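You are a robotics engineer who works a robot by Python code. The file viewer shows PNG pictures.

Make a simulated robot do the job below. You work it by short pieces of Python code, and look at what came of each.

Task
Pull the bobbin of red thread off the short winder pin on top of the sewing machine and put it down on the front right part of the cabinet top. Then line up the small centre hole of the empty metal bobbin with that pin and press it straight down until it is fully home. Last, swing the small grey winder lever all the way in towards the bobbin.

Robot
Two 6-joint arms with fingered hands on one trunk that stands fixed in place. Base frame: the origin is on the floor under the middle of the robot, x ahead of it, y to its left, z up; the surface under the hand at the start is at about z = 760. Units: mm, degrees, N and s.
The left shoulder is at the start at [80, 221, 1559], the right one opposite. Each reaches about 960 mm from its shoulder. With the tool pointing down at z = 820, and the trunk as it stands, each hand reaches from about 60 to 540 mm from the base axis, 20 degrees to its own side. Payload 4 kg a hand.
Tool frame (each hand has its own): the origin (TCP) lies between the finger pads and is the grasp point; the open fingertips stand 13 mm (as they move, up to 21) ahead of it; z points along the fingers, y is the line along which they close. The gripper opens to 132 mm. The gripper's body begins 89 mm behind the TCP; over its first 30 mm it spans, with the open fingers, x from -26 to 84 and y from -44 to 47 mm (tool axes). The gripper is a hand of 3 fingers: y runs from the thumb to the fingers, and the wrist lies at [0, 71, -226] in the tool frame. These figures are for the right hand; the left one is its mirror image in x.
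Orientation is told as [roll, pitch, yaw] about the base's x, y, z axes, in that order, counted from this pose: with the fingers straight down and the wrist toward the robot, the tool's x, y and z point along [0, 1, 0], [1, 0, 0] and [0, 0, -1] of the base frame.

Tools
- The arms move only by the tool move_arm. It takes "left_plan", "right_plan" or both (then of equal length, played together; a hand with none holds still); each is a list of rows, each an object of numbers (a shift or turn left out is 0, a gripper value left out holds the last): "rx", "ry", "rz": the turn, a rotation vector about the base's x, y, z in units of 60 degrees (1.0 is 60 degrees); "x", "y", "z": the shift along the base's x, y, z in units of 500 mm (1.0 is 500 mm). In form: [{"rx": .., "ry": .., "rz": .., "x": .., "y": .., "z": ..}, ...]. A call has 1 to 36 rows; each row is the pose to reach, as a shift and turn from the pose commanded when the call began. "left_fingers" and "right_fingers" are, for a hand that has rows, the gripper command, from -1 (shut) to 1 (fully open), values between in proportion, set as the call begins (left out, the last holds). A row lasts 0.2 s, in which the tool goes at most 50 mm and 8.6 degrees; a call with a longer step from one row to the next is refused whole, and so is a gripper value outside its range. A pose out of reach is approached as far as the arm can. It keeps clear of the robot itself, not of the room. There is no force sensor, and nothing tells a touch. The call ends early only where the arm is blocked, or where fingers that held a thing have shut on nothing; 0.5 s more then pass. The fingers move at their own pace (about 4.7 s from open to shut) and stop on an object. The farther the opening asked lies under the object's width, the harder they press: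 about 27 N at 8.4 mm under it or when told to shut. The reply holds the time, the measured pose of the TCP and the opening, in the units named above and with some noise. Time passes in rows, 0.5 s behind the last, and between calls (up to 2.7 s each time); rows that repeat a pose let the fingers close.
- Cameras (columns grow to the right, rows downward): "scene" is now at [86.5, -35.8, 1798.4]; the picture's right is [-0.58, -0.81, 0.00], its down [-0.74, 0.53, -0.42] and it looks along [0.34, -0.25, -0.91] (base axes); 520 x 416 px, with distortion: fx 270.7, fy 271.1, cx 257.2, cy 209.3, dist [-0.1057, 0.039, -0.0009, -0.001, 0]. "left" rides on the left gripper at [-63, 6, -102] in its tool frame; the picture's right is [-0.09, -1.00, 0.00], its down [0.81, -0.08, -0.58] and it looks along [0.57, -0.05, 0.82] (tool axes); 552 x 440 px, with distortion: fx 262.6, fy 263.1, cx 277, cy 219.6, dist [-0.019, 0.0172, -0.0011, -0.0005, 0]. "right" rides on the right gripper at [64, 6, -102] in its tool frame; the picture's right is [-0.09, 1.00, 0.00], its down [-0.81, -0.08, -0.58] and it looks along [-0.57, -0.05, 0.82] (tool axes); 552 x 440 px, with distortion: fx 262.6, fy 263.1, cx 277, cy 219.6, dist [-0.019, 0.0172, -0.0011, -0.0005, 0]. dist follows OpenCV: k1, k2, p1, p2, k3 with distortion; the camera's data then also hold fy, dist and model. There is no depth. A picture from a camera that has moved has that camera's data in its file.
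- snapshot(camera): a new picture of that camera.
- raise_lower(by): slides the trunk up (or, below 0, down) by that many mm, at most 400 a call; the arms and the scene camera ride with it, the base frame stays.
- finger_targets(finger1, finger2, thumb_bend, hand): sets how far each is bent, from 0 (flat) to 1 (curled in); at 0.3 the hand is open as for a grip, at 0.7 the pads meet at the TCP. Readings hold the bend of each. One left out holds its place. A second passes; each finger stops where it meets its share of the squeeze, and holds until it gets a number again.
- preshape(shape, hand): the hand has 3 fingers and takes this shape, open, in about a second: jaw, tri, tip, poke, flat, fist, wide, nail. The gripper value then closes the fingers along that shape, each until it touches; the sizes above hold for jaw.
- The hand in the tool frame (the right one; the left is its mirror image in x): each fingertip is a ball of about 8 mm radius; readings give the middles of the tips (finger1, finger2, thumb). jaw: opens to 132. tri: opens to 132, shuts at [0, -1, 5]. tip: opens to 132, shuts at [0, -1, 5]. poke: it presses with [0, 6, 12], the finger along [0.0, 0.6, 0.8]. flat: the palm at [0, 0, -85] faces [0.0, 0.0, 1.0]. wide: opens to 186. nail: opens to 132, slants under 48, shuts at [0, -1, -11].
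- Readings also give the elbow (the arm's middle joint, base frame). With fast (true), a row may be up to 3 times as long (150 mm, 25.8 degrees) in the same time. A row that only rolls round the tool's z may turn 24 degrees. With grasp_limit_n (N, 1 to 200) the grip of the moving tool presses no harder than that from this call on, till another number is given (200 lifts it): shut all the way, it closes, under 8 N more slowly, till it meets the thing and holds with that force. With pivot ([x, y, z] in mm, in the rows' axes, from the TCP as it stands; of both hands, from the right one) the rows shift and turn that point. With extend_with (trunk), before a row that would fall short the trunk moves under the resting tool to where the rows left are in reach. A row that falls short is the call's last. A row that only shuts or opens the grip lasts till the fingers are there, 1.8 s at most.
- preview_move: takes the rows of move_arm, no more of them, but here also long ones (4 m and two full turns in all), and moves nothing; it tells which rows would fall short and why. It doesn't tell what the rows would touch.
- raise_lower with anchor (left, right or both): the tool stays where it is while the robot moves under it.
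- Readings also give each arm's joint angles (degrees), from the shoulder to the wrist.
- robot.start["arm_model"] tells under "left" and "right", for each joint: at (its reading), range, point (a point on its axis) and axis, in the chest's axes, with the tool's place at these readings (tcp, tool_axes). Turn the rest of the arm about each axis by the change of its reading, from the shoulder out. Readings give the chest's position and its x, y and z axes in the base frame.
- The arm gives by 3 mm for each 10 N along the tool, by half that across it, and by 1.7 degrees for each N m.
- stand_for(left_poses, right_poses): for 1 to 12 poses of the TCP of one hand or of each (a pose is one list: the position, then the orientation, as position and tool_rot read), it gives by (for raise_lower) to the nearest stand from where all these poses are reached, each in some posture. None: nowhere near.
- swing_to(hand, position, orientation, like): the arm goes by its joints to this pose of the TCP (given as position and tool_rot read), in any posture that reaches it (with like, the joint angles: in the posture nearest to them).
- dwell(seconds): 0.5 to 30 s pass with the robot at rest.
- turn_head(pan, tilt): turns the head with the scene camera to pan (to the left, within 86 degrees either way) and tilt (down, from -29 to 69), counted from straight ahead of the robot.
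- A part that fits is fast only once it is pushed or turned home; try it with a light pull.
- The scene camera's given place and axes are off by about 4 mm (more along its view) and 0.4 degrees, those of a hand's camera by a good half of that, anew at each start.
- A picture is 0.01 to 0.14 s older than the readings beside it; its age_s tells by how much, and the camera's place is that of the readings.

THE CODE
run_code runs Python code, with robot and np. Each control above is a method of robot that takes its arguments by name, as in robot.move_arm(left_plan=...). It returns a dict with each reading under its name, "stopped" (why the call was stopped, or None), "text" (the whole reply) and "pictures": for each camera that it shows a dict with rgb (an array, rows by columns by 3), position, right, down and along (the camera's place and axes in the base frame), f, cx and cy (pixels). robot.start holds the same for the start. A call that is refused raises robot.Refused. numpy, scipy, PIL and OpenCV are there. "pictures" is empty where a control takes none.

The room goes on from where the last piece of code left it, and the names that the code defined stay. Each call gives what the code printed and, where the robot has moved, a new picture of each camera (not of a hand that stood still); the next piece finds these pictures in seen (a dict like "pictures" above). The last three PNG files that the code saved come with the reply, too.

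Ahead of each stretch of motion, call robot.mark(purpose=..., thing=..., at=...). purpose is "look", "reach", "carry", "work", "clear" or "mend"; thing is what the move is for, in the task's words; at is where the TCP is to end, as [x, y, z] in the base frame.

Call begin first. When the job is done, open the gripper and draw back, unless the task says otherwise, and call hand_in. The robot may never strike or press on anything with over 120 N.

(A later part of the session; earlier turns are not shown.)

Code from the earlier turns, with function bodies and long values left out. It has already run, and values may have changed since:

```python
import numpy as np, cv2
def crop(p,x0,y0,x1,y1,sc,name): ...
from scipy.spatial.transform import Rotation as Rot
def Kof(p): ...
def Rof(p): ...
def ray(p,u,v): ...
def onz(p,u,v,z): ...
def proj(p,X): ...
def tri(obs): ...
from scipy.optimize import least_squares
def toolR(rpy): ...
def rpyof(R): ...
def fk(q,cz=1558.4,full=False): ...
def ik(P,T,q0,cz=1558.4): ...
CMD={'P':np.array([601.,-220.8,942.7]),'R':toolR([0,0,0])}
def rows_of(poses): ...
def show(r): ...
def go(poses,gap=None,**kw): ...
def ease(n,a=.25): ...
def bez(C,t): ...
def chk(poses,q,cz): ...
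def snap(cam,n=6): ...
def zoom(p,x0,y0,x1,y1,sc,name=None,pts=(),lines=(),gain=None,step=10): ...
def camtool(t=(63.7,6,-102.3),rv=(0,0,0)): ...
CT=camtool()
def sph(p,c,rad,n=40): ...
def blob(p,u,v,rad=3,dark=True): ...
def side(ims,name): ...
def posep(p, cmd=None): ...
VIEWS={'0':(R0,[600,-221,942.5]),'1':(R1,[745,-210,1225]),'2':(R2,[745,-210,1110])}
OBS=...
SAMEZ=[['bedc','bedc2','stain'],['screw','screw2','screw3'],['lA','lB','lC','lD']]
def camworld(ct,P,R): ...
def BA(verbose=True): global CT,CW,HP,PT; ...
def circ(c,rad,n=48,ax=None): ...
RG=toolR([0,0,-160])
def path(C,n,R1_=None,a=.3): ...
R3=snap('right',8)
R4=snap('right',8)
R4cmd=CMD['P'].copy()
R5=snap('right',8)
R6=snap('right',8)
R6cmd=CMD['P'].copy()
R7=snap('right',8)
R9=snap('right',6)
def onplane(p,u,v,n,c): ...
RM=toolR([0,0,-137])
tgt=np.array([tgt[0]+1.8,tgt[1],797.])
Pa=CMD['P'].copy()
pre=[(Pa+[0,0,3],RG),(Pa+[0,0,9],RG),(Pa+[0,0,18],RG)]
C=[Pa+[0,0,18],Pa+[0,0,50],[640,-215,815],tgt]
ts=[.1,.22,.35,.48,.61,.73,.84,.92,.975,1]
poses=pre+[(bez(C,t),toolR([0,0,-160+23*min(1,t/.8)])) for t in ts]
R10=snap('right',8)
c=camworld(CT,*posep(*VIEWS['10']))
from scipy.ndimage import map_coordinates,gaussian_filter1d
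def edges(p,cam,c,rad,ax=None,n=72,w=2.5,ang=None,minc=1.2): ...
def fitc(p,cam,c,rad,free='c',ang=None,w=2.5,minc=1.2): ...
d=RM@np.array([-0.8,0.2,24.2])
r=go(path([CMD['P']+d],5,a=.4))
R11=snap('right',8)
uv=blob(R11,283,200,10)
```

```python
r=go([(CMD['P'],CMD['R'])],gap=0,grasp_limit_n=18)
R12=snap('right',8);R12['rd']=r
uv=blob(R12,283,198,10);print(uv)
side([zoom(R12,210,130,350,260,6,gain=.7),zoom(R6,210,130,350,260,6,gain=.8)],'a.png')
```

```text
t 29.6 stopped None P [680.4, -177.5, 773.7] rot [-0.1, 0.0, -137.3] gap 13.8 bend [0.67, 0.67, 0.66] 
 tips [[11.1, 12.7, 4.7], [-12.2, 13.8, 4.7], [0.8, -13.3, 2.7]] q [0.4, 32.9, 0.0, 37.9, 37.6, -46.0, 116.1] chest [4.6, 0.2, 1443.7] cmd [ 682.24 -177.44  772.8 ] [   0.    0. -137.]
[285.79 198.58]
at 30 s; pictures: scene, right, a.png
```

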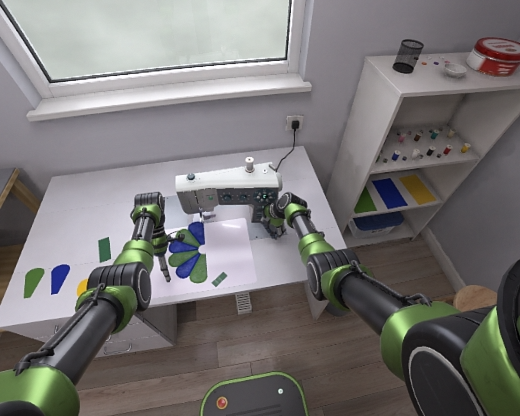

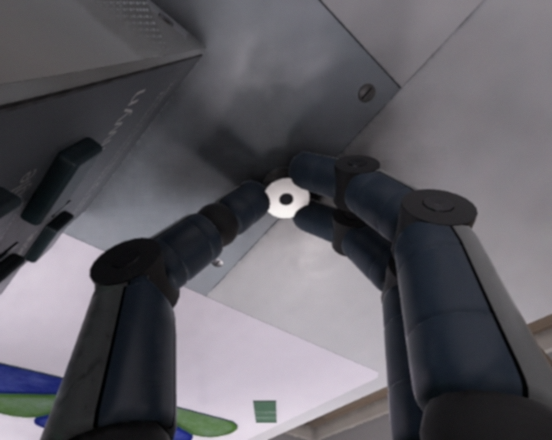

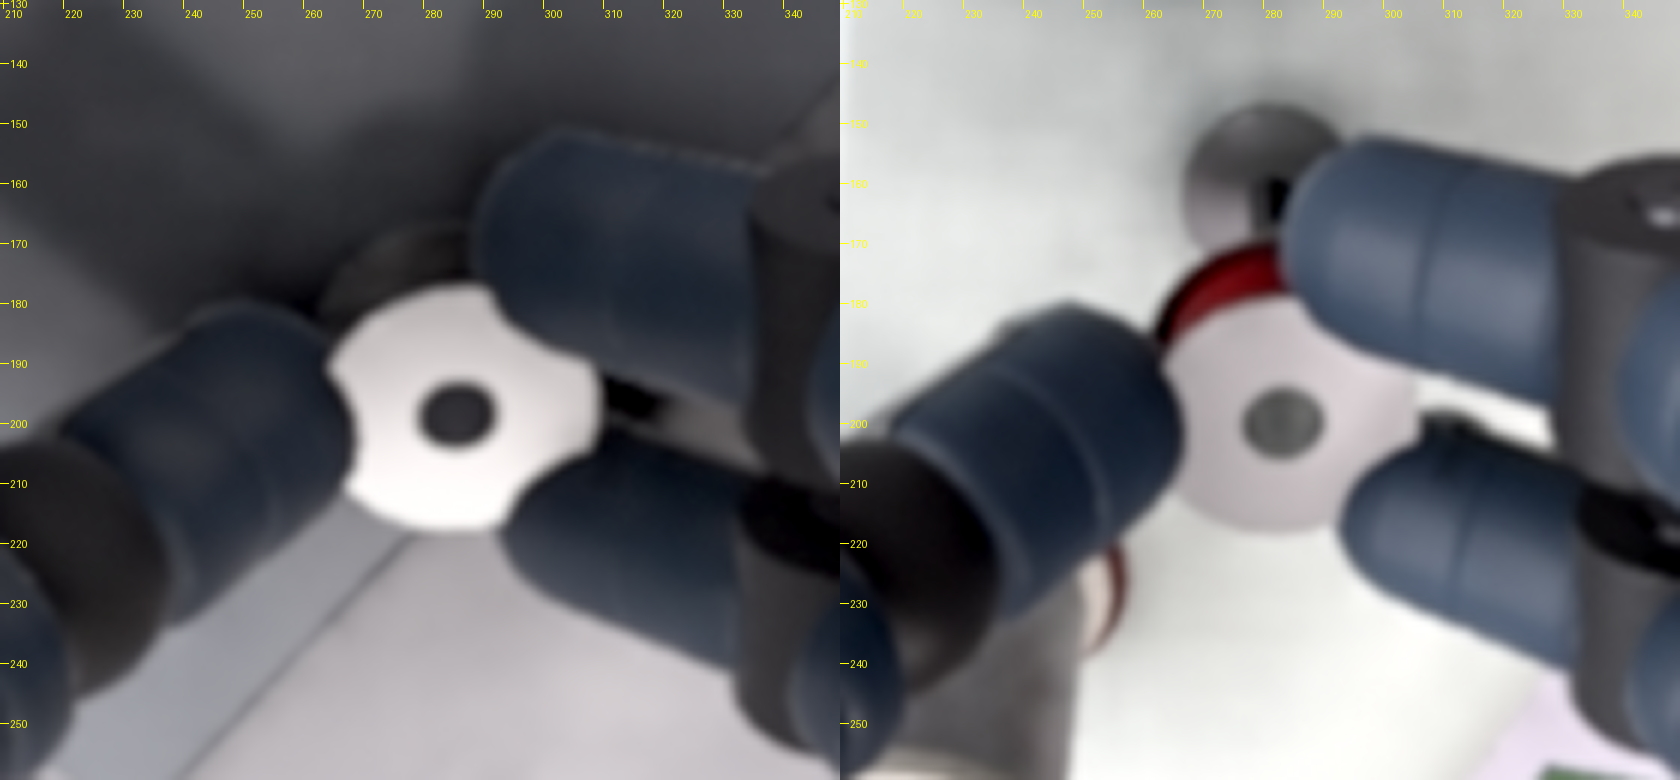

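```python
HPTS=np.array([[10,-56,-47],[-10,-56,-47],[10,-46,-33],[26,-45,-115],[84,-8,-90],[84,-8,-118],[50,-8,-90],[0,-22,8],[0,-14,13],[12,13,13],[0,0,13]])
def clr(P,R):
    X=P+HPTS@R.T
    dx=(738+.16*(X[:,1]+205)-4)-X[:,0];dy=-206-X[:,1];dz=X[:,2]-997
    return np.min(np.linalg.norm(np.clip(np.c_[dx,dy,dz],0,None),axis=1))
Pa=CMD['P'].copy()
poses=path([Pa+[0,0,60],[620,-180,900],[660,-178,1130],[811.9,-169.1,1085],[811.9,-169.1,1039.6]],18,RG)
for P,R in poses: print(P.round(),rpyof(R)[2].round(),clr(P,R).round(1))
print(robot.preview_move(right_plan=rows_of(poses))['text'])
assert min(clr(P,R) for P,R in poses[2:])>8
robot.mark(purpose='carry',thing='empty metal bobbin',at=[811,-168,1024])
r=go(poses)
R13=snap('right',12);R13['rd']=r;R13cmd=CMD['P'].copy()
side([zoom(R13,235,130,335,240,8,gain=.7),zoom(R6,235,130,335,240,8,gain=.8)],'a.png')
```

```text
[ 682. -177.  776.] -137.0 7.4
[ 681. -177.  785.] -138.0 8.0
[ 679. -178.  799.] -139.0 10.3
[ 674. -178.  819.] -140.0 14.5
[ 669. -178.  846.] -141.0 19.3
[ 665. -178.  877.] -143.0 22.9
[ 664. -178.  909.] -145.0 26.6
[ 667. -178.  941.] -147.0 22.9
[ 674. -177.  972.] -148.0 24.2
[ 685. -177. 1002.] -150.0 36.2
[ 702. -176. 1029.] -152.0 30.7
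[ 724. -174. 1051.] -154.0 41.6
[ 752. -173. 1066.] -156.0 55.6
[ 778. -171. 1068.] -157.0 57.6
[ 798. -170. 1061.] -158.0 50.8
[ 808. -169. 1051.] -159.0 40.7
[ 812. -169. 1043.] -160.0 32.5
[ 812. -169. 1040.] -160.0 29.6
every row is in reach
right fingertips at the last pose, as now bent (base frame): [[802.0, -185.0, 1036.0], [794.0, -162.0, 1036.0], [822.0, -165.0, 1038.0]]
t 33.7 stopped None P [810.7, -170.8, 1040.7] rot [0.1, -0.2, -159.6] gap 13.0 bend [0.68, 0.67, 0.66] 
 tips [[12.4, 12.8, 4.0], [-12.2, 13.8, 4.7], [0.8, -13.3, 2.7]] q [-2.3, 51.4, 0.0, 50.0, 12.6, -63.2, 160.1] chest [6.1, 0.5, 1443.5] cmd [ 811.9 -169.1 1039.6] [   0.    0. -160.]
at 34 s; pictures: scene, right, a.png
```

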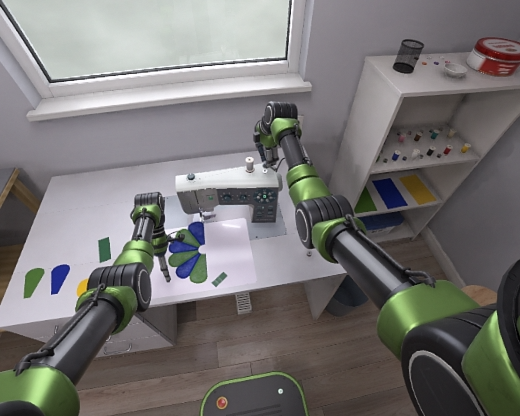

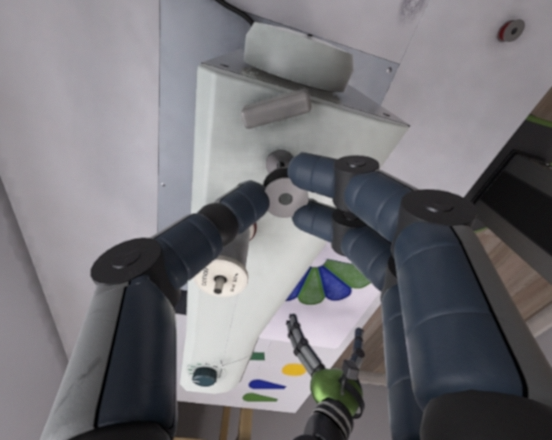

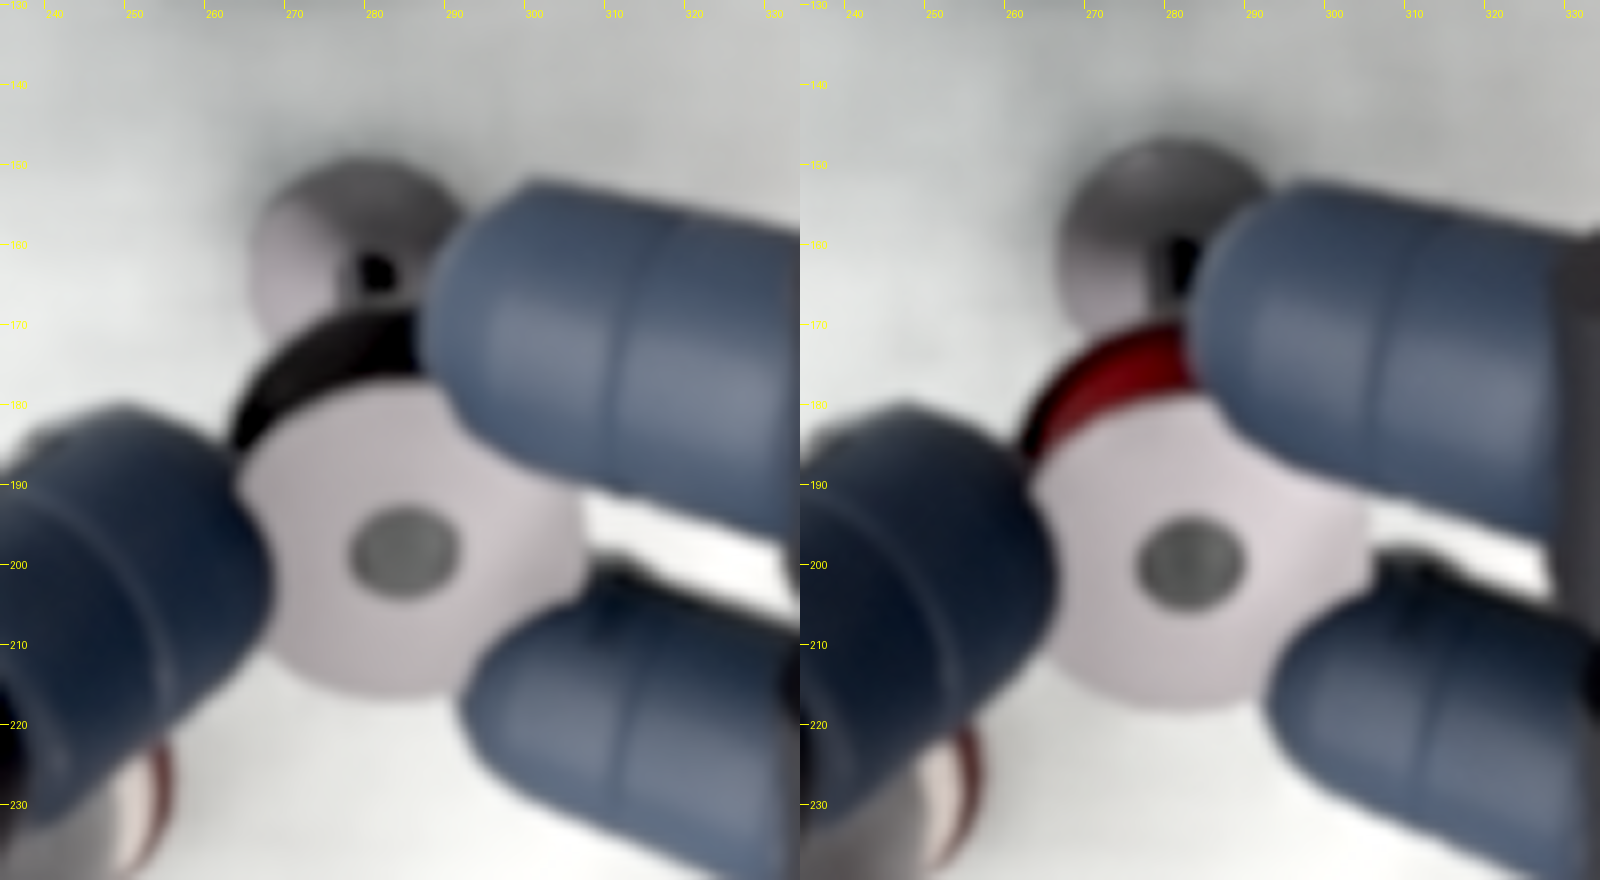

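```python
R13b=snap('right',16);R13b['rd']=r;print(R13['position'],R13b['position'])
def edges2(p,cam,c,rad,ax,ang,w=2.,n=120,minc=1.2):
    g=(p['rgbf'].mean(2));uv=proj(cam,circ(c,rad,n,ax));cc=proj(cam,c)[0];out=[]
    for q in uv:
        d=q-cc;d/=np.linalg.norm(d);a=np.degrees(np.arctan2(-d[1],d[0]))%360
        if ang and not any(l<=a<=h for l,h in ang): continue
        ss=np.arange(-w-1.5,w+1.5,.05);pr=map_coordinates(g,[q[1]+ss*d[1],q[0]+ss*d[0]],order=3,prefilter=False)
        gr=np.abs(gaussian_filter1d(pr,6,order=1))*20;gr[np.abs(ss)>w]=0;j=gr.argmax()
        if gr[j]>minc and abs(ss[j])<w-.2: out.append(q+ss[j]*d)
    return np.array(out)
def fitb(p,c,top,low,H=11.,Rr=10.25,zprior=None):
    x=np.r_[c,0,0,3.1]
    def geo(x):
        A=Rot.from_rotvec([-x[4],x[3],0],degrees=True).as_matrix();return A,[(x[:3],Rr,top),(x[:3],x[5],None),(x[:3]+A[:,2]*H,Rr,low)]
    for it in range(3):
        A,G=geo(x);E=[edges2(p,CT,g[0],g[1],A,g[2],w=2.5 if it==0 else 1.5) for g in G];D=[np.array([ray(CT,*e)[1] for e in EE]) for EE in E];o=CT['position']
        def f(x):
            A,G=geo(x);n=A[:,2];res=[]
            for g,d in zip(G,D):
                X=o+d*(((g[0]-o)@n)/(d@n))[:,None];res.append((np.linalg.norm(X-g[0],axis=1)-g[1])*(.5 if g[2] is None else 1))
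            if zprior is not None: res.append([(x[2]-zprior)*2])
            return np.concatenate(res)
        q=least_squares(f,x,loss='soft_l1',f_scale=.1);x=q.x
    A,G=geo(x);print('top',x[:3],'tilt x,y',x[3:5],'hole r',x[5].round(2),'bottom',G[2][0],'res',np.median(np.abs(q.fun)).round(3))
    return x,G[2][0],E
topA=[(90,150),(225,280),(350,360),(0,12)];lowA=[(85,160)]
ims=[]
for nm,p,uv in(('R4',R4,(281.4,199)),('R11',R11,(285,196.5)),('R6',R6,(283.2,200)),('R7',R7,(283.2,200)),('R13',R13,(285,198.5)),('R13b',R13b,(285,198.5))):
    print(nm);x,b,E=fitb(p,onz(CT,*uv,.5),topA,lowA);fitb(p,onz(CT,*uv,.5),topA,lowA,zprior=.5)
    if nm in('R4','R6','R13b'): ims.append(zoom(p,252,142,314,226,8,gain=.8,lines=E))
side(ims,'a.png')
for nm,p,uv in(('R6',R6,(281.5,161)),('R13',R13,(280.5,163.5)),('R13b',R13b,(280.5,163.5))):
    print(nm,fitc(p,CT,onz(CT,*uv,42.5),8.5,free='r',ang=[(40,195)]))
```

```text
[ 826.  -232.2 1144.9] [ 826.  -232.2 1144.9]
R4
top [-0.68  1.55  2.94] tilt x,y [-2.77 -0.46] hole r 3.2 bottom [-1.22  1.46 13.92] res 0.027
top [-0.21  1.58  2.07] tilt x,y [-2.31  0.38] hole r 3.18 bottom [-0.66  1.65 13.06] res 0.021
R11
top [1.37 3.36 1.02] tilt x,y [-0.94 -0.23] hole r 2.94 bottom [ 1.19  3.32 12.02] res 0.012
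top [1.64 3.36 0.53] tilt x,y [-0.51  0.3 ] hole r 2.93 bottom [ 1.54  3.42 11.53] res 0.012
R6
top [-0.53  2.42  1.48] tilt x,y [-1.76 -1.26] hole r 3.09 bottom [-0.87  2.18 12.48] res 0.034
top [-0.08  2.44  0.67] tilt x,y [-1.3  -0.08] hole r 3.07 bottom [-0.33  2.42 11.66] res 0.025
R7
top [-0.45  2.48  1.32] tilt x,y [-1.78 -1.24] hole r 3.11 bottom [-0.8   2.24 12.31] res 0.048
top [-0.03  2.49  0.55] tilt x,y [-1.49 -0.27] hole r 3.09 bottom [-0.31  2.44 11.55] res 0.045
R13
top [1.01 3.28 0.09] tilt x,y [-0.69  0.41] hole r 3.08 bottom [ 0.87  3.36 11.09] res 0.046
top [0.79 3.27 0.49] tilt x,y [-0.97 -0.19] hole r 3.09 bottom [ 0.6   3.23 11.49] res 0.048
R13b
top [1.   3.28 0.1 ] tilt x,y [-0.69  0.38] hole r 3.08 bottom [ 0.87  3.35 11.1 ] res 0.046
top [0.79 3.27 0.49] tilt x,y [-0.98 -0.19] hole r 3.09 bottom [ 0.6   3.24 11.49] res 0.048
R6 (array([ 0.87,  2.22, 42.5 ]), np.float64(8.55), 31, 0.069)
R13 (array([-0.56,  1.39, 42.5 ]), np.float64(8.69), 31, 0.062)
R13b (array([-0.53,  1.38, 42.5 ]), np.float64(8.67), 31, 0.062)
at 34 s; pictures: a.png
```

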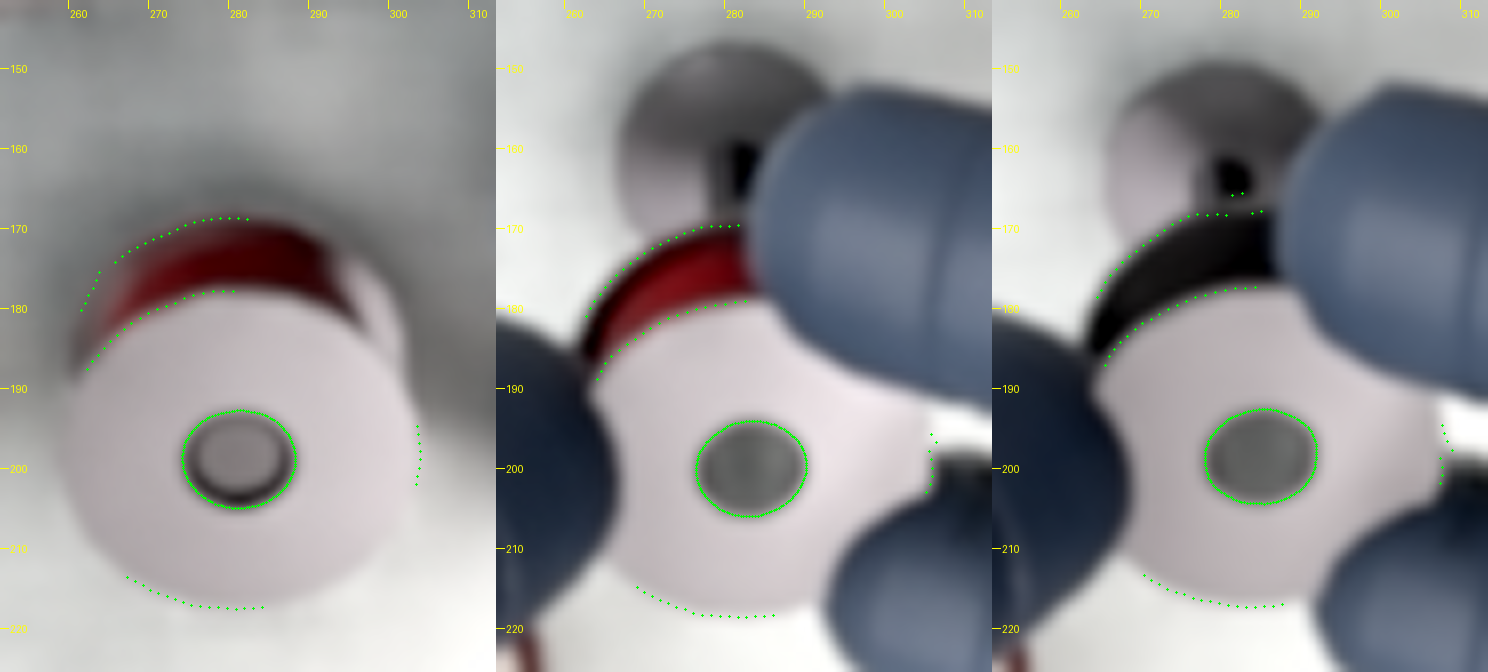

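```python
PATCH=[(238,142,1007.5),(315,124,1006),(314.5,31,957),(225,330,1050),(190,328,1050),(198,407,1007),(182,67,985),(431,137,982),(213,68,975),(406,125,975),(397.5,69,762),(156,192,762),(294,379,762),(374,277,763),(340,306,763),(256,393,762),(250,406,762),(356,95,975),(250,18,975),(206,344,1062),(246,264,998)]
def gray(p): return p['rgbf'].mean(2)
def track(pa,ca,pb,cb,X,h=9):
    uv=proj(ca,X)[0];yy,xx=np.mgrid[-h:h+1,-h:h+1];U=np.c_[xx.ravel()+uv[0],yy.ravel()+uv[1]]
    n=cv2.undistortPoints(U[:,None],Kof(ca),np.array(ca['dist'],float))[:,0];D=np.c_[n,np.ones(len(n))]@Rof(ca);o=ca['position']
    V=proj(cb,o+D*((X[2]-o[2])/D[:,2])[:,None]);W=np.exp(-(xx**2+yy**2).ravel()/(1.2*h*h))
    ga=cv2.GaussianBlur(gray(pa),(0,0),.7);gb=cv2.GaussianBlur(gray(pb),(0,0),.7)
    T=map_coordinates(ga,[U[:,1],U[:,0]],order=1);A=np.c_[T,np.ones(len(T)),xx.ravel(),yy.ravel()]*W[:,None];Pm=np.linalg.pinv(A)
    def f(d):
        I=map_coordinates(gb,[V[:,1]+d[1],V[:,0]+d[0]],order=1);sd=I.std()+1e-6;I=I*W;return (I-A@(Pm@I))/sd
    d0=min(((a,b) for a in range(-4,5) for b in range(-4,5)),key=lambda d:(f(d)**2).sum())
    q=least_squares(f,np.array(d0,float)+.01,diff_step=None,x_scale=1.);return proj(cb,X)[0]+q.x,np.sqrt((q.fun**2).mean())
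VIEWS['5']=(R5,R4cmd-[1.8,0,-1.2]);VIEWS['6']=(R6,R6cmd-[1.8,0,-1.2]);VIEWS['13']=(R13b,R13cmd-[1.8,0,-1.2])
cw=dict(CW);cw['5']=CW['4']
for k in('6','13'): cw[k]=camworld(CT,*posep(*VIEWS[k]))
for i,(u,v,z) in enumerate(PATCH):
    X=onz(CW['4'],u,v,z);o={'4':(u,v,.15)};es=[]
    for k in('3','5','6','13'):
        uv,e=track(R4,CW['4'],VIEWS[k][0],cw[k],X);es.append(round(e,2))
        if e<.25:o[k]=(*uv,.1+1.2*e)
    print(i,(u,v),es)
    if len(o)>=4: OBS['p%d'%i]=o
BA()
for k in('3','4','5','6','13'): print(k,'pin in tool',HP[k][1].T@(PT['red']-HP[k][0]),'base',HP[k][1].T@(PT['red']-[0,0,12]-HP[k][0]))
```

```text
0 (238, 142) [np.float64(0.08), np.float64(0.13), np.float64(0.11), np.float64(0.11)]
1 (315, 124) [np.float64(0.14), np.float64(0.16), np.float64(0.09), np.float64(0.08)]
2 (314.5, 31) [np.float64(0.1), np.float64(0.03), np.float64(0.14), np.float64(0.15)]
3 (225, 330) [np.float64(0.11), np.float64(0.08), np.float64(0.09), np.float64(0.14)]
4 (190, 328) [np.float64(0.09), np.float64(0.08), np.float64(0.17), np.float64(0.21)]
5 (198, 407) [np.float64(0.19), np.float64(0.02), np.float64(0.2), np.float64(0.19)]
6 (182, 67) [np.float64(0.13), np.float64(0.03), np.float64(0.1), np.float64(0.13)]
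7 (431, 137) [np.float64(0.13), np.float64(0.03), np.float64(0.16), np.float64(0.11)]
8 (213, 68) [np.float64(0.11), np.float64(0.06), np.float64(0.12), np.float64(0.11)]
9 (406, 125) [np.float64(0.21), np.float64(0.05), np.float64(0.18), np.float64(0.16)]
10 (397.5, 69) [np.float64(0.13), np.float64(0.04), np.float64(0.11), np.float64(0.12)]
11 (156, 192) [np.float64(0.11), np.float64(0.07), np.float64(0.08), np.float64(0.11)]
12 (294, 379) [np.float64(0.13), np.float64(0.01), np.float64(0.12), np.float64(0.13)]
13 (374, 277) [np.float64(0.08), np.float64(0.28), np.float64(0.25), np.float64(0.26)]
14 (340, 306) [np.float64(0.02), np.float64(0.0), np.float64(0.02), np.float64(0.02)]
15 (256, 393) [np.float64(0.03), np.float64(0.01), np.float64(0.03), np.float64(0.02)]
16 (250, 406) [np.float64(0.03), np.float64(0.0), np.float64(0.03), np.float64(0.02)]
17 (356, 95) [np.float64(0.07), np.float64(0.01), np.float64(0.05), np.float64(0.05)]
18 (250, 18) [np.float64(0.13), np.float64(0.01), np.float64(0.08), np.float64(0.06)]
19 (206, 344) [np.float64(0.26), np.float64(0.03), np.float64(0.27), np.float64(0.28)]
20 (246, 264) [np.float64(0.07), np.float64(0.02), np.float64(0.1), np.float64(0.11)]
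cost 278.8970588280302 214 mount [-2.67 -0.85  1.6   0.28 -0.05 -0.19] [0.66 0.5  0.94 0.13 0.14 0.15]
0 [ 600.62 -221.48  942.51] [-0.07  0.09 -0.04] cmd [600, -221, 942.5]
1 [ 742.9  -209.73 1226.34] [  -0.16   -0.17 -159.91] cmd [ 743.2 -210.  1226.2]
2 [ 742.45 -209.97 1111.81] [  -0.14   -0.16 -159.94] cmd [ 743.2 -210.  1111.2]
3 [ 810.85 -167.07 1039.64] [  -0.05   -0.28 -159.93] cmd [ 811.  -167.4 1039.2]
4 [ 809.31 -168.52 1010.97] [  -0.2    -0.28 -159.92] cmd [ 810.1 -169.1 1010.8]
7 [ 568.38 -299.96  797.82] [  -0.13   -0.25 -159.86] cmd [ 569.7 -300.   797. ]
10 [ 681.82 -178.4   797.69] [  -0.1    -0.3  -137.15] cmd [ 681.13 -177.89  798.  ]
5 [ 809.3  -168.45 1011.05] [  -0.2    -0.28 -159.91] cmd [ 810.1 -169.1 1010.8]
6 [ 810.29 -168.42 1040.51] [  -0.02   -0.2  -159.92] cmd [ 810.1 -169.1 1040.8]
13 [ 809.9  -169.97 1041.15] [   0.24   -0.05 -159.66] cmd [ 810.1 -169.1 1040.8]
metal [ 679.35 -179.34  772.99] [0.54 0.53 1.19] maxres 0.35
screw [ 678.97 -231.29  761.93] [0.53 0.52 1.18] maxres 0.95
screw2 [ 679.38 -115.53  761.89] [0.77 0.88 1.28] maxres 0.35
bedc [ 669.69 -240.73  761.69] [0.54 0.53 1.18] maxres 0.62
bedc2 [ 960.4  -240.98  761.76] [1.1  1.16 1.3 ] maxres 0.23
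screw3 [ 952.1  -232.11  761.91] [1.02 1.1  1.3 ] maxres 0.11
stain [ 684.66 -301.29  761.84] [0.88 0.85 1.29] maxres 2.66
red [ 807.92 -169.24 1009.68] [0.49 0.74 1.39] maxres 0.21
wheel [ 807.5  -233.64  957.34] [0.5  0.55 1.74] maxres 0.18
knob [ 831.91   98.95 1007.02] [1.14 2.96 2.02] maxres 0.18
lA [ 835.   -194.77 1007.41] [0.6  0.75 1.65] maxres 0.3
lB [ 830.84 -187.07 1007.39] [0.6  0.78 1.65] maxres 0.48
lC [ 803.21 -203.36 1007.51] [0.54 0.67 1.62] maxres 0.32
lD [ 807.23 -211.05 1007.47] [0.57 0.68 1.64] maxres 0.29
p0 [ 831.33 -189.65 1008.26] [0.51 0.84 2.1 ] maxres 1.2
p1 [ 768.88 -166.17  844.99] [ 2.26  2.4  10.64] maxres 6.42
p2 [ 808.55 -232.98  964.61] [0.9  0.59 6.9 ] maxres 0.41
p3 [ 820.8  -119.69 1046.03] [0.56 1.55 1.52] maxres 0.2
p4 [ 835.84 -116.01 1045.15] [0.59 1.62 1.53] maxres 0.46
p5 [ 824.8    85.14 1007.37] [1.   5.14 2.35] maxres 0.28
p6 [ 860.   -206.98  987.21] [0.79 0.73 2.59] maxres 0.2
p7 [ 740.29 -206.65  982.46] [1.33 0.59 2.38] maxres 0.34
p8 [ 874.33 -187.13  832.63] [ 2.2   1.99 12.95] maxres 3.77
p9 [ 750.   -207.22  972.38] [1.34 0.61 2.76] maxres 0.18
p10 [ 689.75 -230.63  788.61] [4.   0.53 9.88] maxres 0.29
p11 [950.1    5.14 766.59] [3.18 5.82 8.96] maxres 0.23
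p12 [598.66 457.66 803.93] [ 6.67 18.74  9.1 ] maxres 3.93
p14 [592.95 163.77 791.3 ] [5.12 8.24 7.29] maxres 0.1
p15 [670.98 593.15 792.07] [ 5.08 22.65  9.64] maxres 0.15
p16 [670.72 680.12 794.92] [ 5.45 26.59 10.17] maxres 0.09
p17 [ 773.86 -211.53  949.08] [1.04 0.58 3.4 ] maxres 0.21
p18 [ 842.07 -230.89  912.68] [0.88 0.61 9.61] maxres 0.2
p20 [ 814.71 -114.77  999.41] [0.56 1.66 2.06] maxres 0.22
3 pin in tool [ 1.06  3.34 29.98] base [ 1.07  3.28 41.98]
4 pin in tool [0.2  1.54 1.3 ] base [ 0.25  1.49 13.3 ]
5 pin in tool [0.27 1.55 1.38] base [ 0.31  1.49 13.38]
6 pin in tool [-0.03  2.39 30.84] base [-0.03  2.35 42.84]
13 pin in tool [-1.51  1.57 31.47] base [-1.55  1.56 43.47]
at 34 s; pictures: none, as the robot has not moved
```

```python
for n in('p1','p8','p12','p0'):
    print(n,{k:np.round(np.array(o[:2])-proj(CW[k],onz(CW['4'],*PATCH[int(n[1:])]))[0],1).tolist() for k,o in OBS[n].items()})
for n in('p1','p8','p12'): OBS.pop(n)
SAMEZ[1]+=['p10','p11','p15','p16']
BA()
for k in('3','4','5','6','13'): print(k,'pin in tool',HP[k][1].T@(PT['red']-HP[k][0]),'base',HP[k][1].T@(PT['red']-[0,0,12]-HP[k][0]))
```

```text
p1 {'4': [0.0, -0.0], '3': [3.7, 4.7], '5': [-1.1, 0.7], '6': [3.8, 9.9], '13': [3.0, 10.1]}
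p8 {'4': [0.0, -0.0], '3': [-6.0, 5.6], '5': [-0.1, -0.1], '6': [-4.8, 6.1], '13': [-4.2, 6.3]}
p12 {'4': [0.0, 0.0], '3': [4.2, -1.4], '5': [-0.0, 0.0], '6': [3.8, -1.5], '13': [4.0, -1.4]}
p0 {'4': [-0.0, -0.0], '3': [-0.2, -0.2], '5': [1.2, -0.2], '6': [0.1, -0.4], '13': [-0.4, -0.3]}
cost 36.85184433170059 197 mount [-2.75 -0.86  1.64  0.26 -0.05 -0.19] [0.65 0.5  0.94 0.12 0.14 0.15]
0 [ 600.62 -221.51  942.52] [-0.07  0.09 -0.04] cmd [600, -221, 942.5]
1 [ 742.87 -209.7  1226.37] [  -0.17   -0.17 -159.91] cmd [ 743.2 -210.  1226.2]
2 [ 742.39 -210.   1111.86] [  -0.15   -0.15 -159.95] cmd [ 743.2 -210.  1111.2]
3 [ 810.87 -167.11 1039.73] [  -0.11   -0.31 -159.93] cmd [ 811.  -167.4 1039.2]
4 [ 809.34 -168.45 1010.77] [  -0.1    -0.22 -159.9 ] cmd [ 810.1 -169.1 1010.8]
7 [ 568.41 -299.93  797.86] [  -0.13   -0.25 -159.86] cmd [ 569.7 -300.   797. ]
10 [ 681.8  -178.42  797.71] [  -0.1    -0.3  -137.15] cmd [ 681.13 -177.89  798.  ]
5 [ 809.32 -168.38 1010.85] [  -0.09   -0.22 -159.9 ] cmd [ 810.1 -169.1 1010.8]
6 [ 810.3  -168.46 1040.61] [  -0.08   -0.25 -159.93] cmd [ 810.1 -169.1 1040.8]
13 [ 809.91 -170.   1041.24] [   0.17   -0.09 -159.66] cmd [ 810.1 -169.1 1040.8]
metal [ 679.32 -179.35  773.01] [0.53 0.53 1.18] maxres 0.34
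screw [ 678.95 -231.28  761.98] [0.53 0.52 1.18] maxres 0.49
screw2 [ 679.37 -115.59  761.95] [0.76 0.88 1.28] maxres 0.35
bedc [ 669.65 -240.71  761.75] [0.54 0.53 1.17] maxres 0.59
bedc2 [ 960.34 -241.    761.81] [1.1  1.15 1.29] maxres 0.23
screw3 [ 952.04 -232.14  761.97] [1.01 1.09 1.29] maxres 0.12
stain [ 684.63 -301.27  761.9 ] [0.88 0.85 1.28] maxres 2.72
red [ 807.91 -169.12 1009.42] [0.49 0.72 1.34] maxres 0.19
wheel [ 807.51 -233.62  957.02] [0.49 0.55 1.72] maxres 0.23
knob [ 831.84   98.64 1007.23] [1.13 2.95 2.01] maxres 0.14
lA [ 834.99 -194.73 1007.3 ] [0.6  0.74 1.62] maxres 0.31
lB [ 830.82 -187.02 1007.27] [0.59 0.77 1.62] maxres 0.49
lC [ 803.17 -203.32 1007.39] [0.54 0.67 1.59] maxres 0.33
lD [ 807.19 -211.02 1007.36] [0.57 0.67 1.61] maxres 0.3
p0 [ 831.32 -189.68 1008.46] [0.51 0.78 1.89] maxres 1.17
p2 [ 807.46 -233.32  954.35] [0.92 0.59 7.09] maxres 0.14
p3 [ 820.71 -118.69 1045.21] [0.56 1.2  1.29] maxres 0.17
p4 [ 835.86 -115.05 1044.38] [0.58 1.26 1.3 ] maxres 0.44
p5 [ 824.72   93.36 1004.  ] [1.02 3.41 1.66] maxres 0.25
p6 [ 859.65 -207.14  988.6 ] [0.72 0.69 2.22] maxres 0.15
p7 [ 738.55 -206.18  979.41] [1.09 0.55 1.95] maxres 0.24
p9 [ 748.23 -206.71  968.69] [1.18 0.57 2.38] maxres 0.17
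p10 [ 679.11 -231.08  761.98] [0.65 0.54 1.29] maxres 0.12
p11 [951.73   7.93 761.98] [1.13 1.34 1.29] maxres 0.15
p14 [575.98 192.09 766.5 ] [3.5  5.28 4.46] maxres 0.07
p15 [657.26 665.19 761.97] [3.25 5.54 1.29] maxres 0.09
p16 [655.55 768.09 761.98] [3.61 6.7  1.29] maxres 0.04
p17 [ 771.95 -210.93  942.46] [0.94 0.56 2.98] maxres 0.17
p18 [ 840.7  -230.59  931.49] [0.72 0.6  6.79] maxres 0.4
p20 [ 814.59 -113.5   997.9 ] [0.56 1.3  1.65] maxres 0.26
3 pin in tool [ 0.92  3.3  30.33] base [ 0.94  3.24 42.33]
4 pin in tool [0.13 1.56 1.36] base [ 0.15  1.52 13.36]
5 pin in tool [0.2  1.57 1.44] base [ 0.22  1.53 13.44]
6 pin in tool [-0.16  2.33 31.21] base [-0.14  2.28 43.21]
13 pin in tool [-1.62  1.52 31.82] base [-1.66  1.5  43.82]
at 34 s; pictures: none, as the robot has not moved
```

```python
BOB=np.array([0.8,3.3,11.2])
def locate(p,guess,ref=('4','6')):
    P,R=guess
    for it in range(2):
        c=camworld(CT,P,R);X=[];U=[];Wt=[]
        for n in OBS:
            if n[0]!='p' or n=='p0':continue
            for k in ref:
                if k not in OBS[n]: continue
                uv,e=track(VIEWS[k][0],CW[k],p,c,PT[n])
                if e<.22: X.append(PT[n]);U.append(uv+np.array(OBS[n][k][:2])-proj(CW[k],PT[n])[0]);Wt.append(1/(.08+1.2*e))
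        X,U,Wt=map(np.array,(X,U,Wt))
        g=lambda x:(P+x[:3],Rot.from_rotvec(x[3:],degrees=True).as_matrix()@R)
        q=least_squares(lambda x:((proj(camworld(CT,*g(x)),X)-U)*Wt[:,None]).ravel(),np.zeros(6),loss='cauchy',f_scale=1.5);P,R=g(q.x)
    print('hand',P,rpyof(R),'n',len(X),'med',np.median(np.abs(q.fun)).round(2),'pin top in tool',R.T@(PT['red']-P))
    return P,R
Ph,Rh=HP['13'];d=PT['red']+[0,0,2]-(Ph+Rh@BOB);print(d)
robot.mark(purpose='carry',thing='empty metal bobbin',at=(Ph+d).round(1).tolist())
r=go(path([CMD['P']+[d[0],d[1],d[2]*.4],CMD['P']+d],6,a=.45))
R14=snap('right',12);R14['rd']=r
H14=locate(R14,(Ph+d,Rh));fitb(R14,onz(CT,285,198.5,.2),topA,lowA,zprior=.2)
zoom(R14,235,130,335,240,8,'a.png',gain=.7)
```

```text
[  0.82   2.82 -18.63]
t 35.3 stopped None P [811.9, -164.4, 1022.4] rot [0.1, -0.1, -159.6] gap 13.0 bend [0.68, 0.67, 0.66] 
 tips [[12.4, 12.8, 4.0], [-12.2, 13.8, 4.7], [0.8, -13.3, 2.7]] q [-2.7, 51.5, 0.0, 46.6, 12.8, -59.9, 159.7] chest [6.2, 0.4, 1443.5] cmd [ 812.72 -166.28 1020.97] [   0.    0. -160.]
hand [ 811.33 -165.91 1022.37] [   0.21   -0.06 -159.67] n 28 med 0.42 pin top in tool [ 1.78  4.3  12.96]
top [0.88 3.34 0.24] tilt x,y [-1.76  0.62] hole r 2.99 bottom [ 0.54  3.46 11.23] res 0.046
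at 35 s; pictures: scene, right, a.png
```

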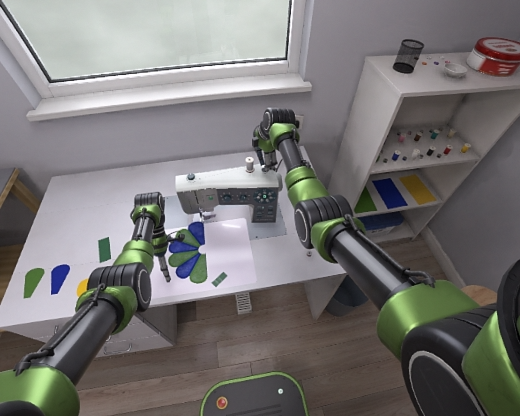

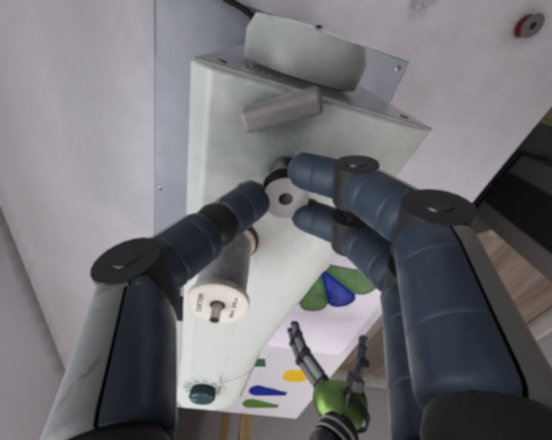

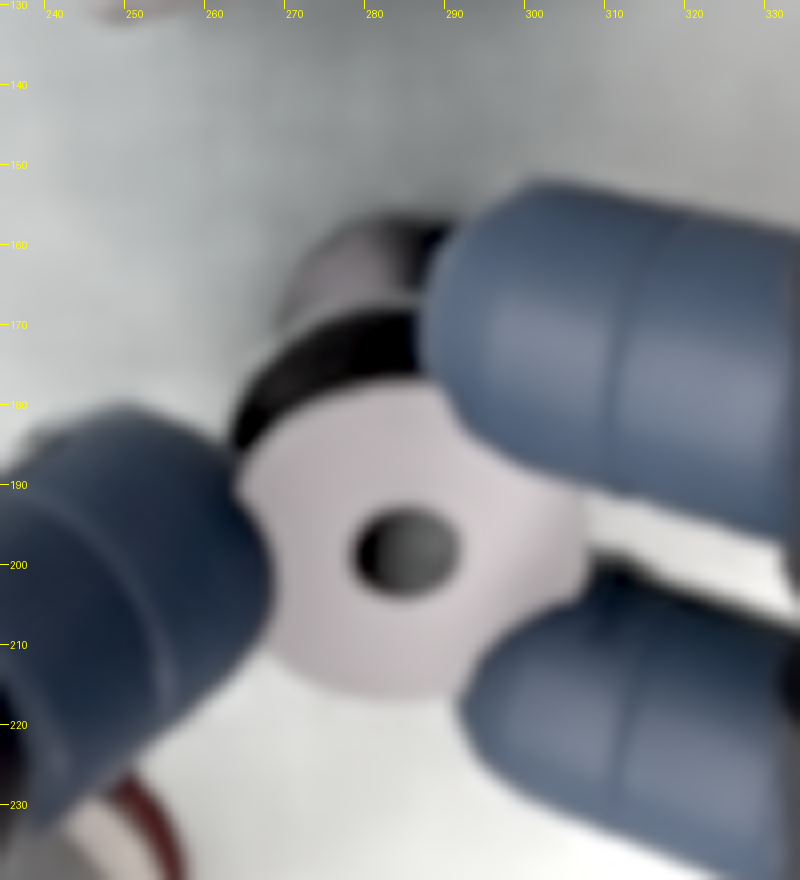

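```python
BOB=np.array([0.75,3.35,11.2])
R14b=snap('right',8);Ph,Rh=locate(R14b,H14)
d=PT['red']+[0,0,1]-(Ph+Rh@BOB);print(d)
r=go(path([CMD['P']+d],2,a=.45))
R15=snap('right',12);R15['rd']=r
H15=locate(R15,(Ph+d,Rh));fitb(R15,onz(CT,285,198.5,.2),topA,lowA,zprior=.2)
zoom(R15,235,130,335,240,8,'a.png',gain=.7)
```

```text
hand [ 811.33 -165.91 1022.37] [   0.21   -0.06 -159.67] n 28 med 0.43 pin top in tool [ 1.77  4.3  12.97]
[-0.54 -1.3  -0.76]
t 35.9 stopped None P [810.8, -167.2, 1020.0] rot [0.1, -0.1, -159.6] gap 13.0 bend [0.68, 0.67, 0.66] 
 tips [[12.4, 12.8, 4.0], [-12.2, 13.8, 4.7], [0.8, -13.3, 2.7]] q [-2.6, 51.3, 0.0, 46.8, 12.9, -59.8, 159.5] chest [6.2, 0.4, 1443.5] cmd [ 812.18 -167.57 1020.2 ] [   0.    0. -160.]
hand [ 810.9  -167.32 1021.24] [   0.2    -0.04 -159.68] n 29 med 0.36 pin top in tool [ 0.61  3.42 11.83]
top [0.87 3.32 0.24] tilt x,y [-1.79  0.59] hole r 2.99 bottom [ 0.52  3.44 11.24] res 0.044
at 36 s; pictures: scene, a.png
```

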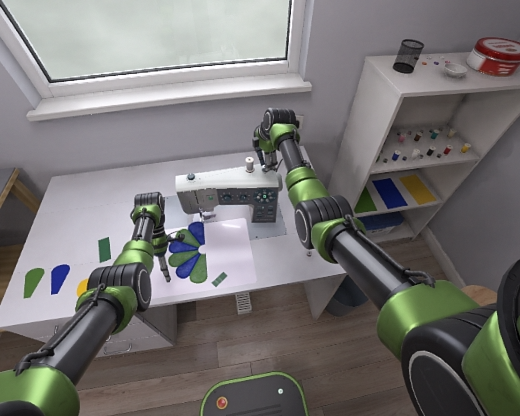

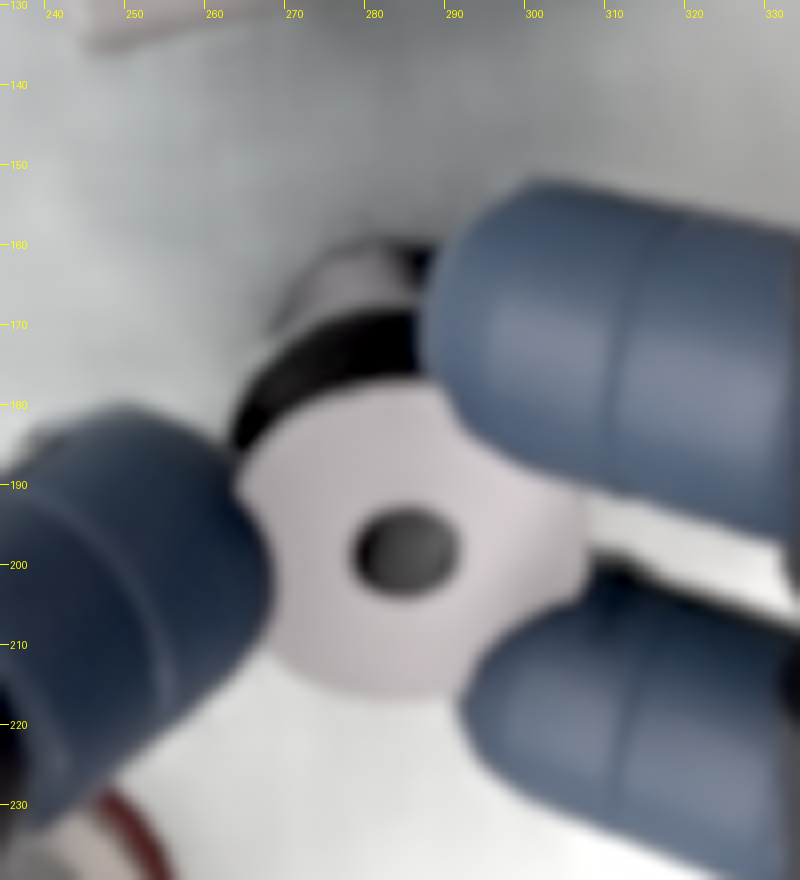

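```python
robot.mark(purpose='work',thing='empty metal bobbin',at=[810.9,-167.3,1009])
d=np.array([0.05,0.1,-4.5])
r=go(path([CMD['P']+d],4,a=.3))
R16=snap('right',12);R16['rd']=r
H16=locate(R16,(H15[0]+d,H15[1]));uv=blob(R16,285,198.5,10);print(uv);fitb(R16,onz(CT,*uv,.2),topA,lowA,zprior=.2)
side([zoom(R15,235,130,335,240,7,gain=.7),zoom(R16,235,130,335,240,7,gain=.7)],'a.png')
```

```text
t 37.1 stopped None P [810.7, -168.4, 1016.3] rot [0.1, -0.1, -159.6] gap 13.3 bend [0.68, 0.68, 0.66] 
 tips [[12.4, 12.8, 4.0], [-11.8, 12.2, 4.1], [0.8, -13.3, 2.7]] q [-2.5, 51.1, 0.0, 46.5, 13.0, -59.4, 159.4] chest [6.2, 0.4, 1443.5] cmd [ 812.23 -167.47 1015.7 ] [   0.    0. -160.]
hand [ 810.15 -167.89 1017.01] [   0.2    -0.05 -159.68] n 29 med 0.49 pin top in tool [0.35 2.53 7.59]
[284.57 198.65]
top [0.98 3.03 0.12] tilt x,y [-1.15  1.43] hole r 2.95 bottom [ 0.76  3.31 11.11] res 0.045
at 37 s; pictures: scene, right, a.png
```

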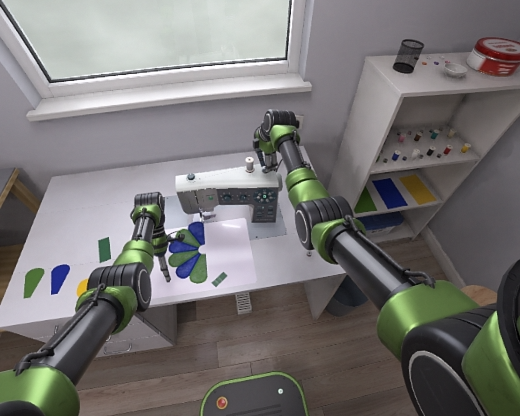

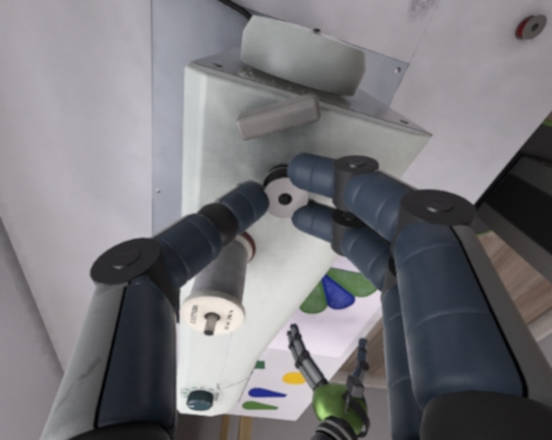

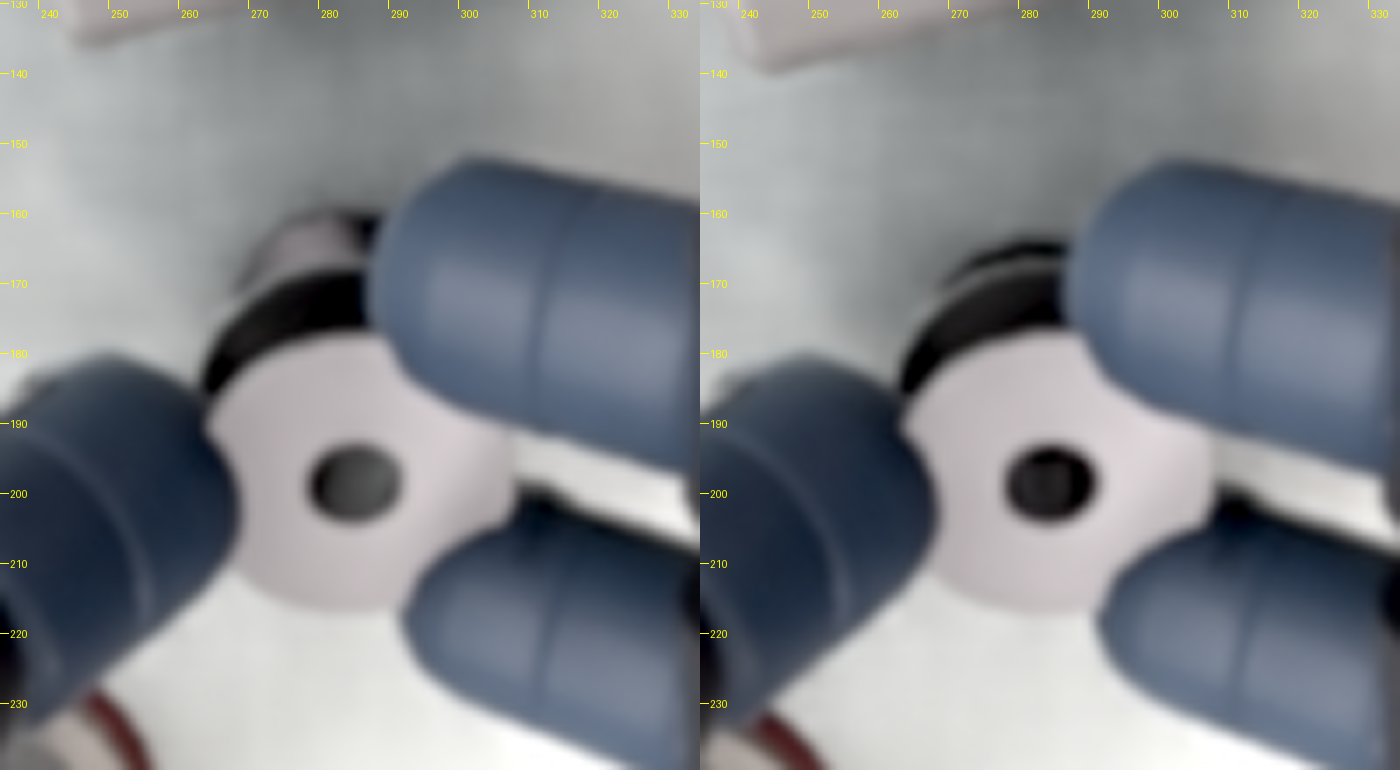

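```python
d=np.array([0.55,0.6,-10.3])
r=go(path([CMD['P']+[d[0],d[1],-2],CMD['P']+d],6,a=.3))
R17=snap('right',12);R17['rd']=r
H17=locate(R17,(H16[0]+d+[0,0,1.5],H16[1]));uv=blob(R17,285,199.5,10);print(uv);fitb(R17,onz(CT,*uv,.2),topA,lowA)
side([zoom(R17,245,150,325,230,8,gain=.7),zoom(R5,245,150,325,230,8,gain=.7)],'a.png')
```

```text
t 38.6 stopped None P [811.8, -166.4, 1008.2] rot [0.2, 0.0, -160.2] gap 13.5 bend [0.68, 0.68, 0.66] 
 tips [[12.1, 12.1, 4.4], [-11.8, 12.2, 4.1], [0.8, -13.3, 2.7]] q [-2.6, 51.5, 0.0, 44.2, 12.8, -57.5, 159.5] chest [3.9, 0.8, 1443.6] cmd [ 812.78 -166.87 1005.4 ] [   0.    0. -160.]
hand [ 810.94 -167.06 1008.66] [   0.23   -0.08 -160.13] n 28 med 0.42 pin top in tool [ 0.91  3.55 -0.75]
[281.95 199.66]
top [0.71 2.9  0.28] tilt x,y [-3.19  0.66] hole r 3.11 bottom [ 0.1   3.03 11.26] res 0.054
at 39 s; pictures: scene, right, a.png
```

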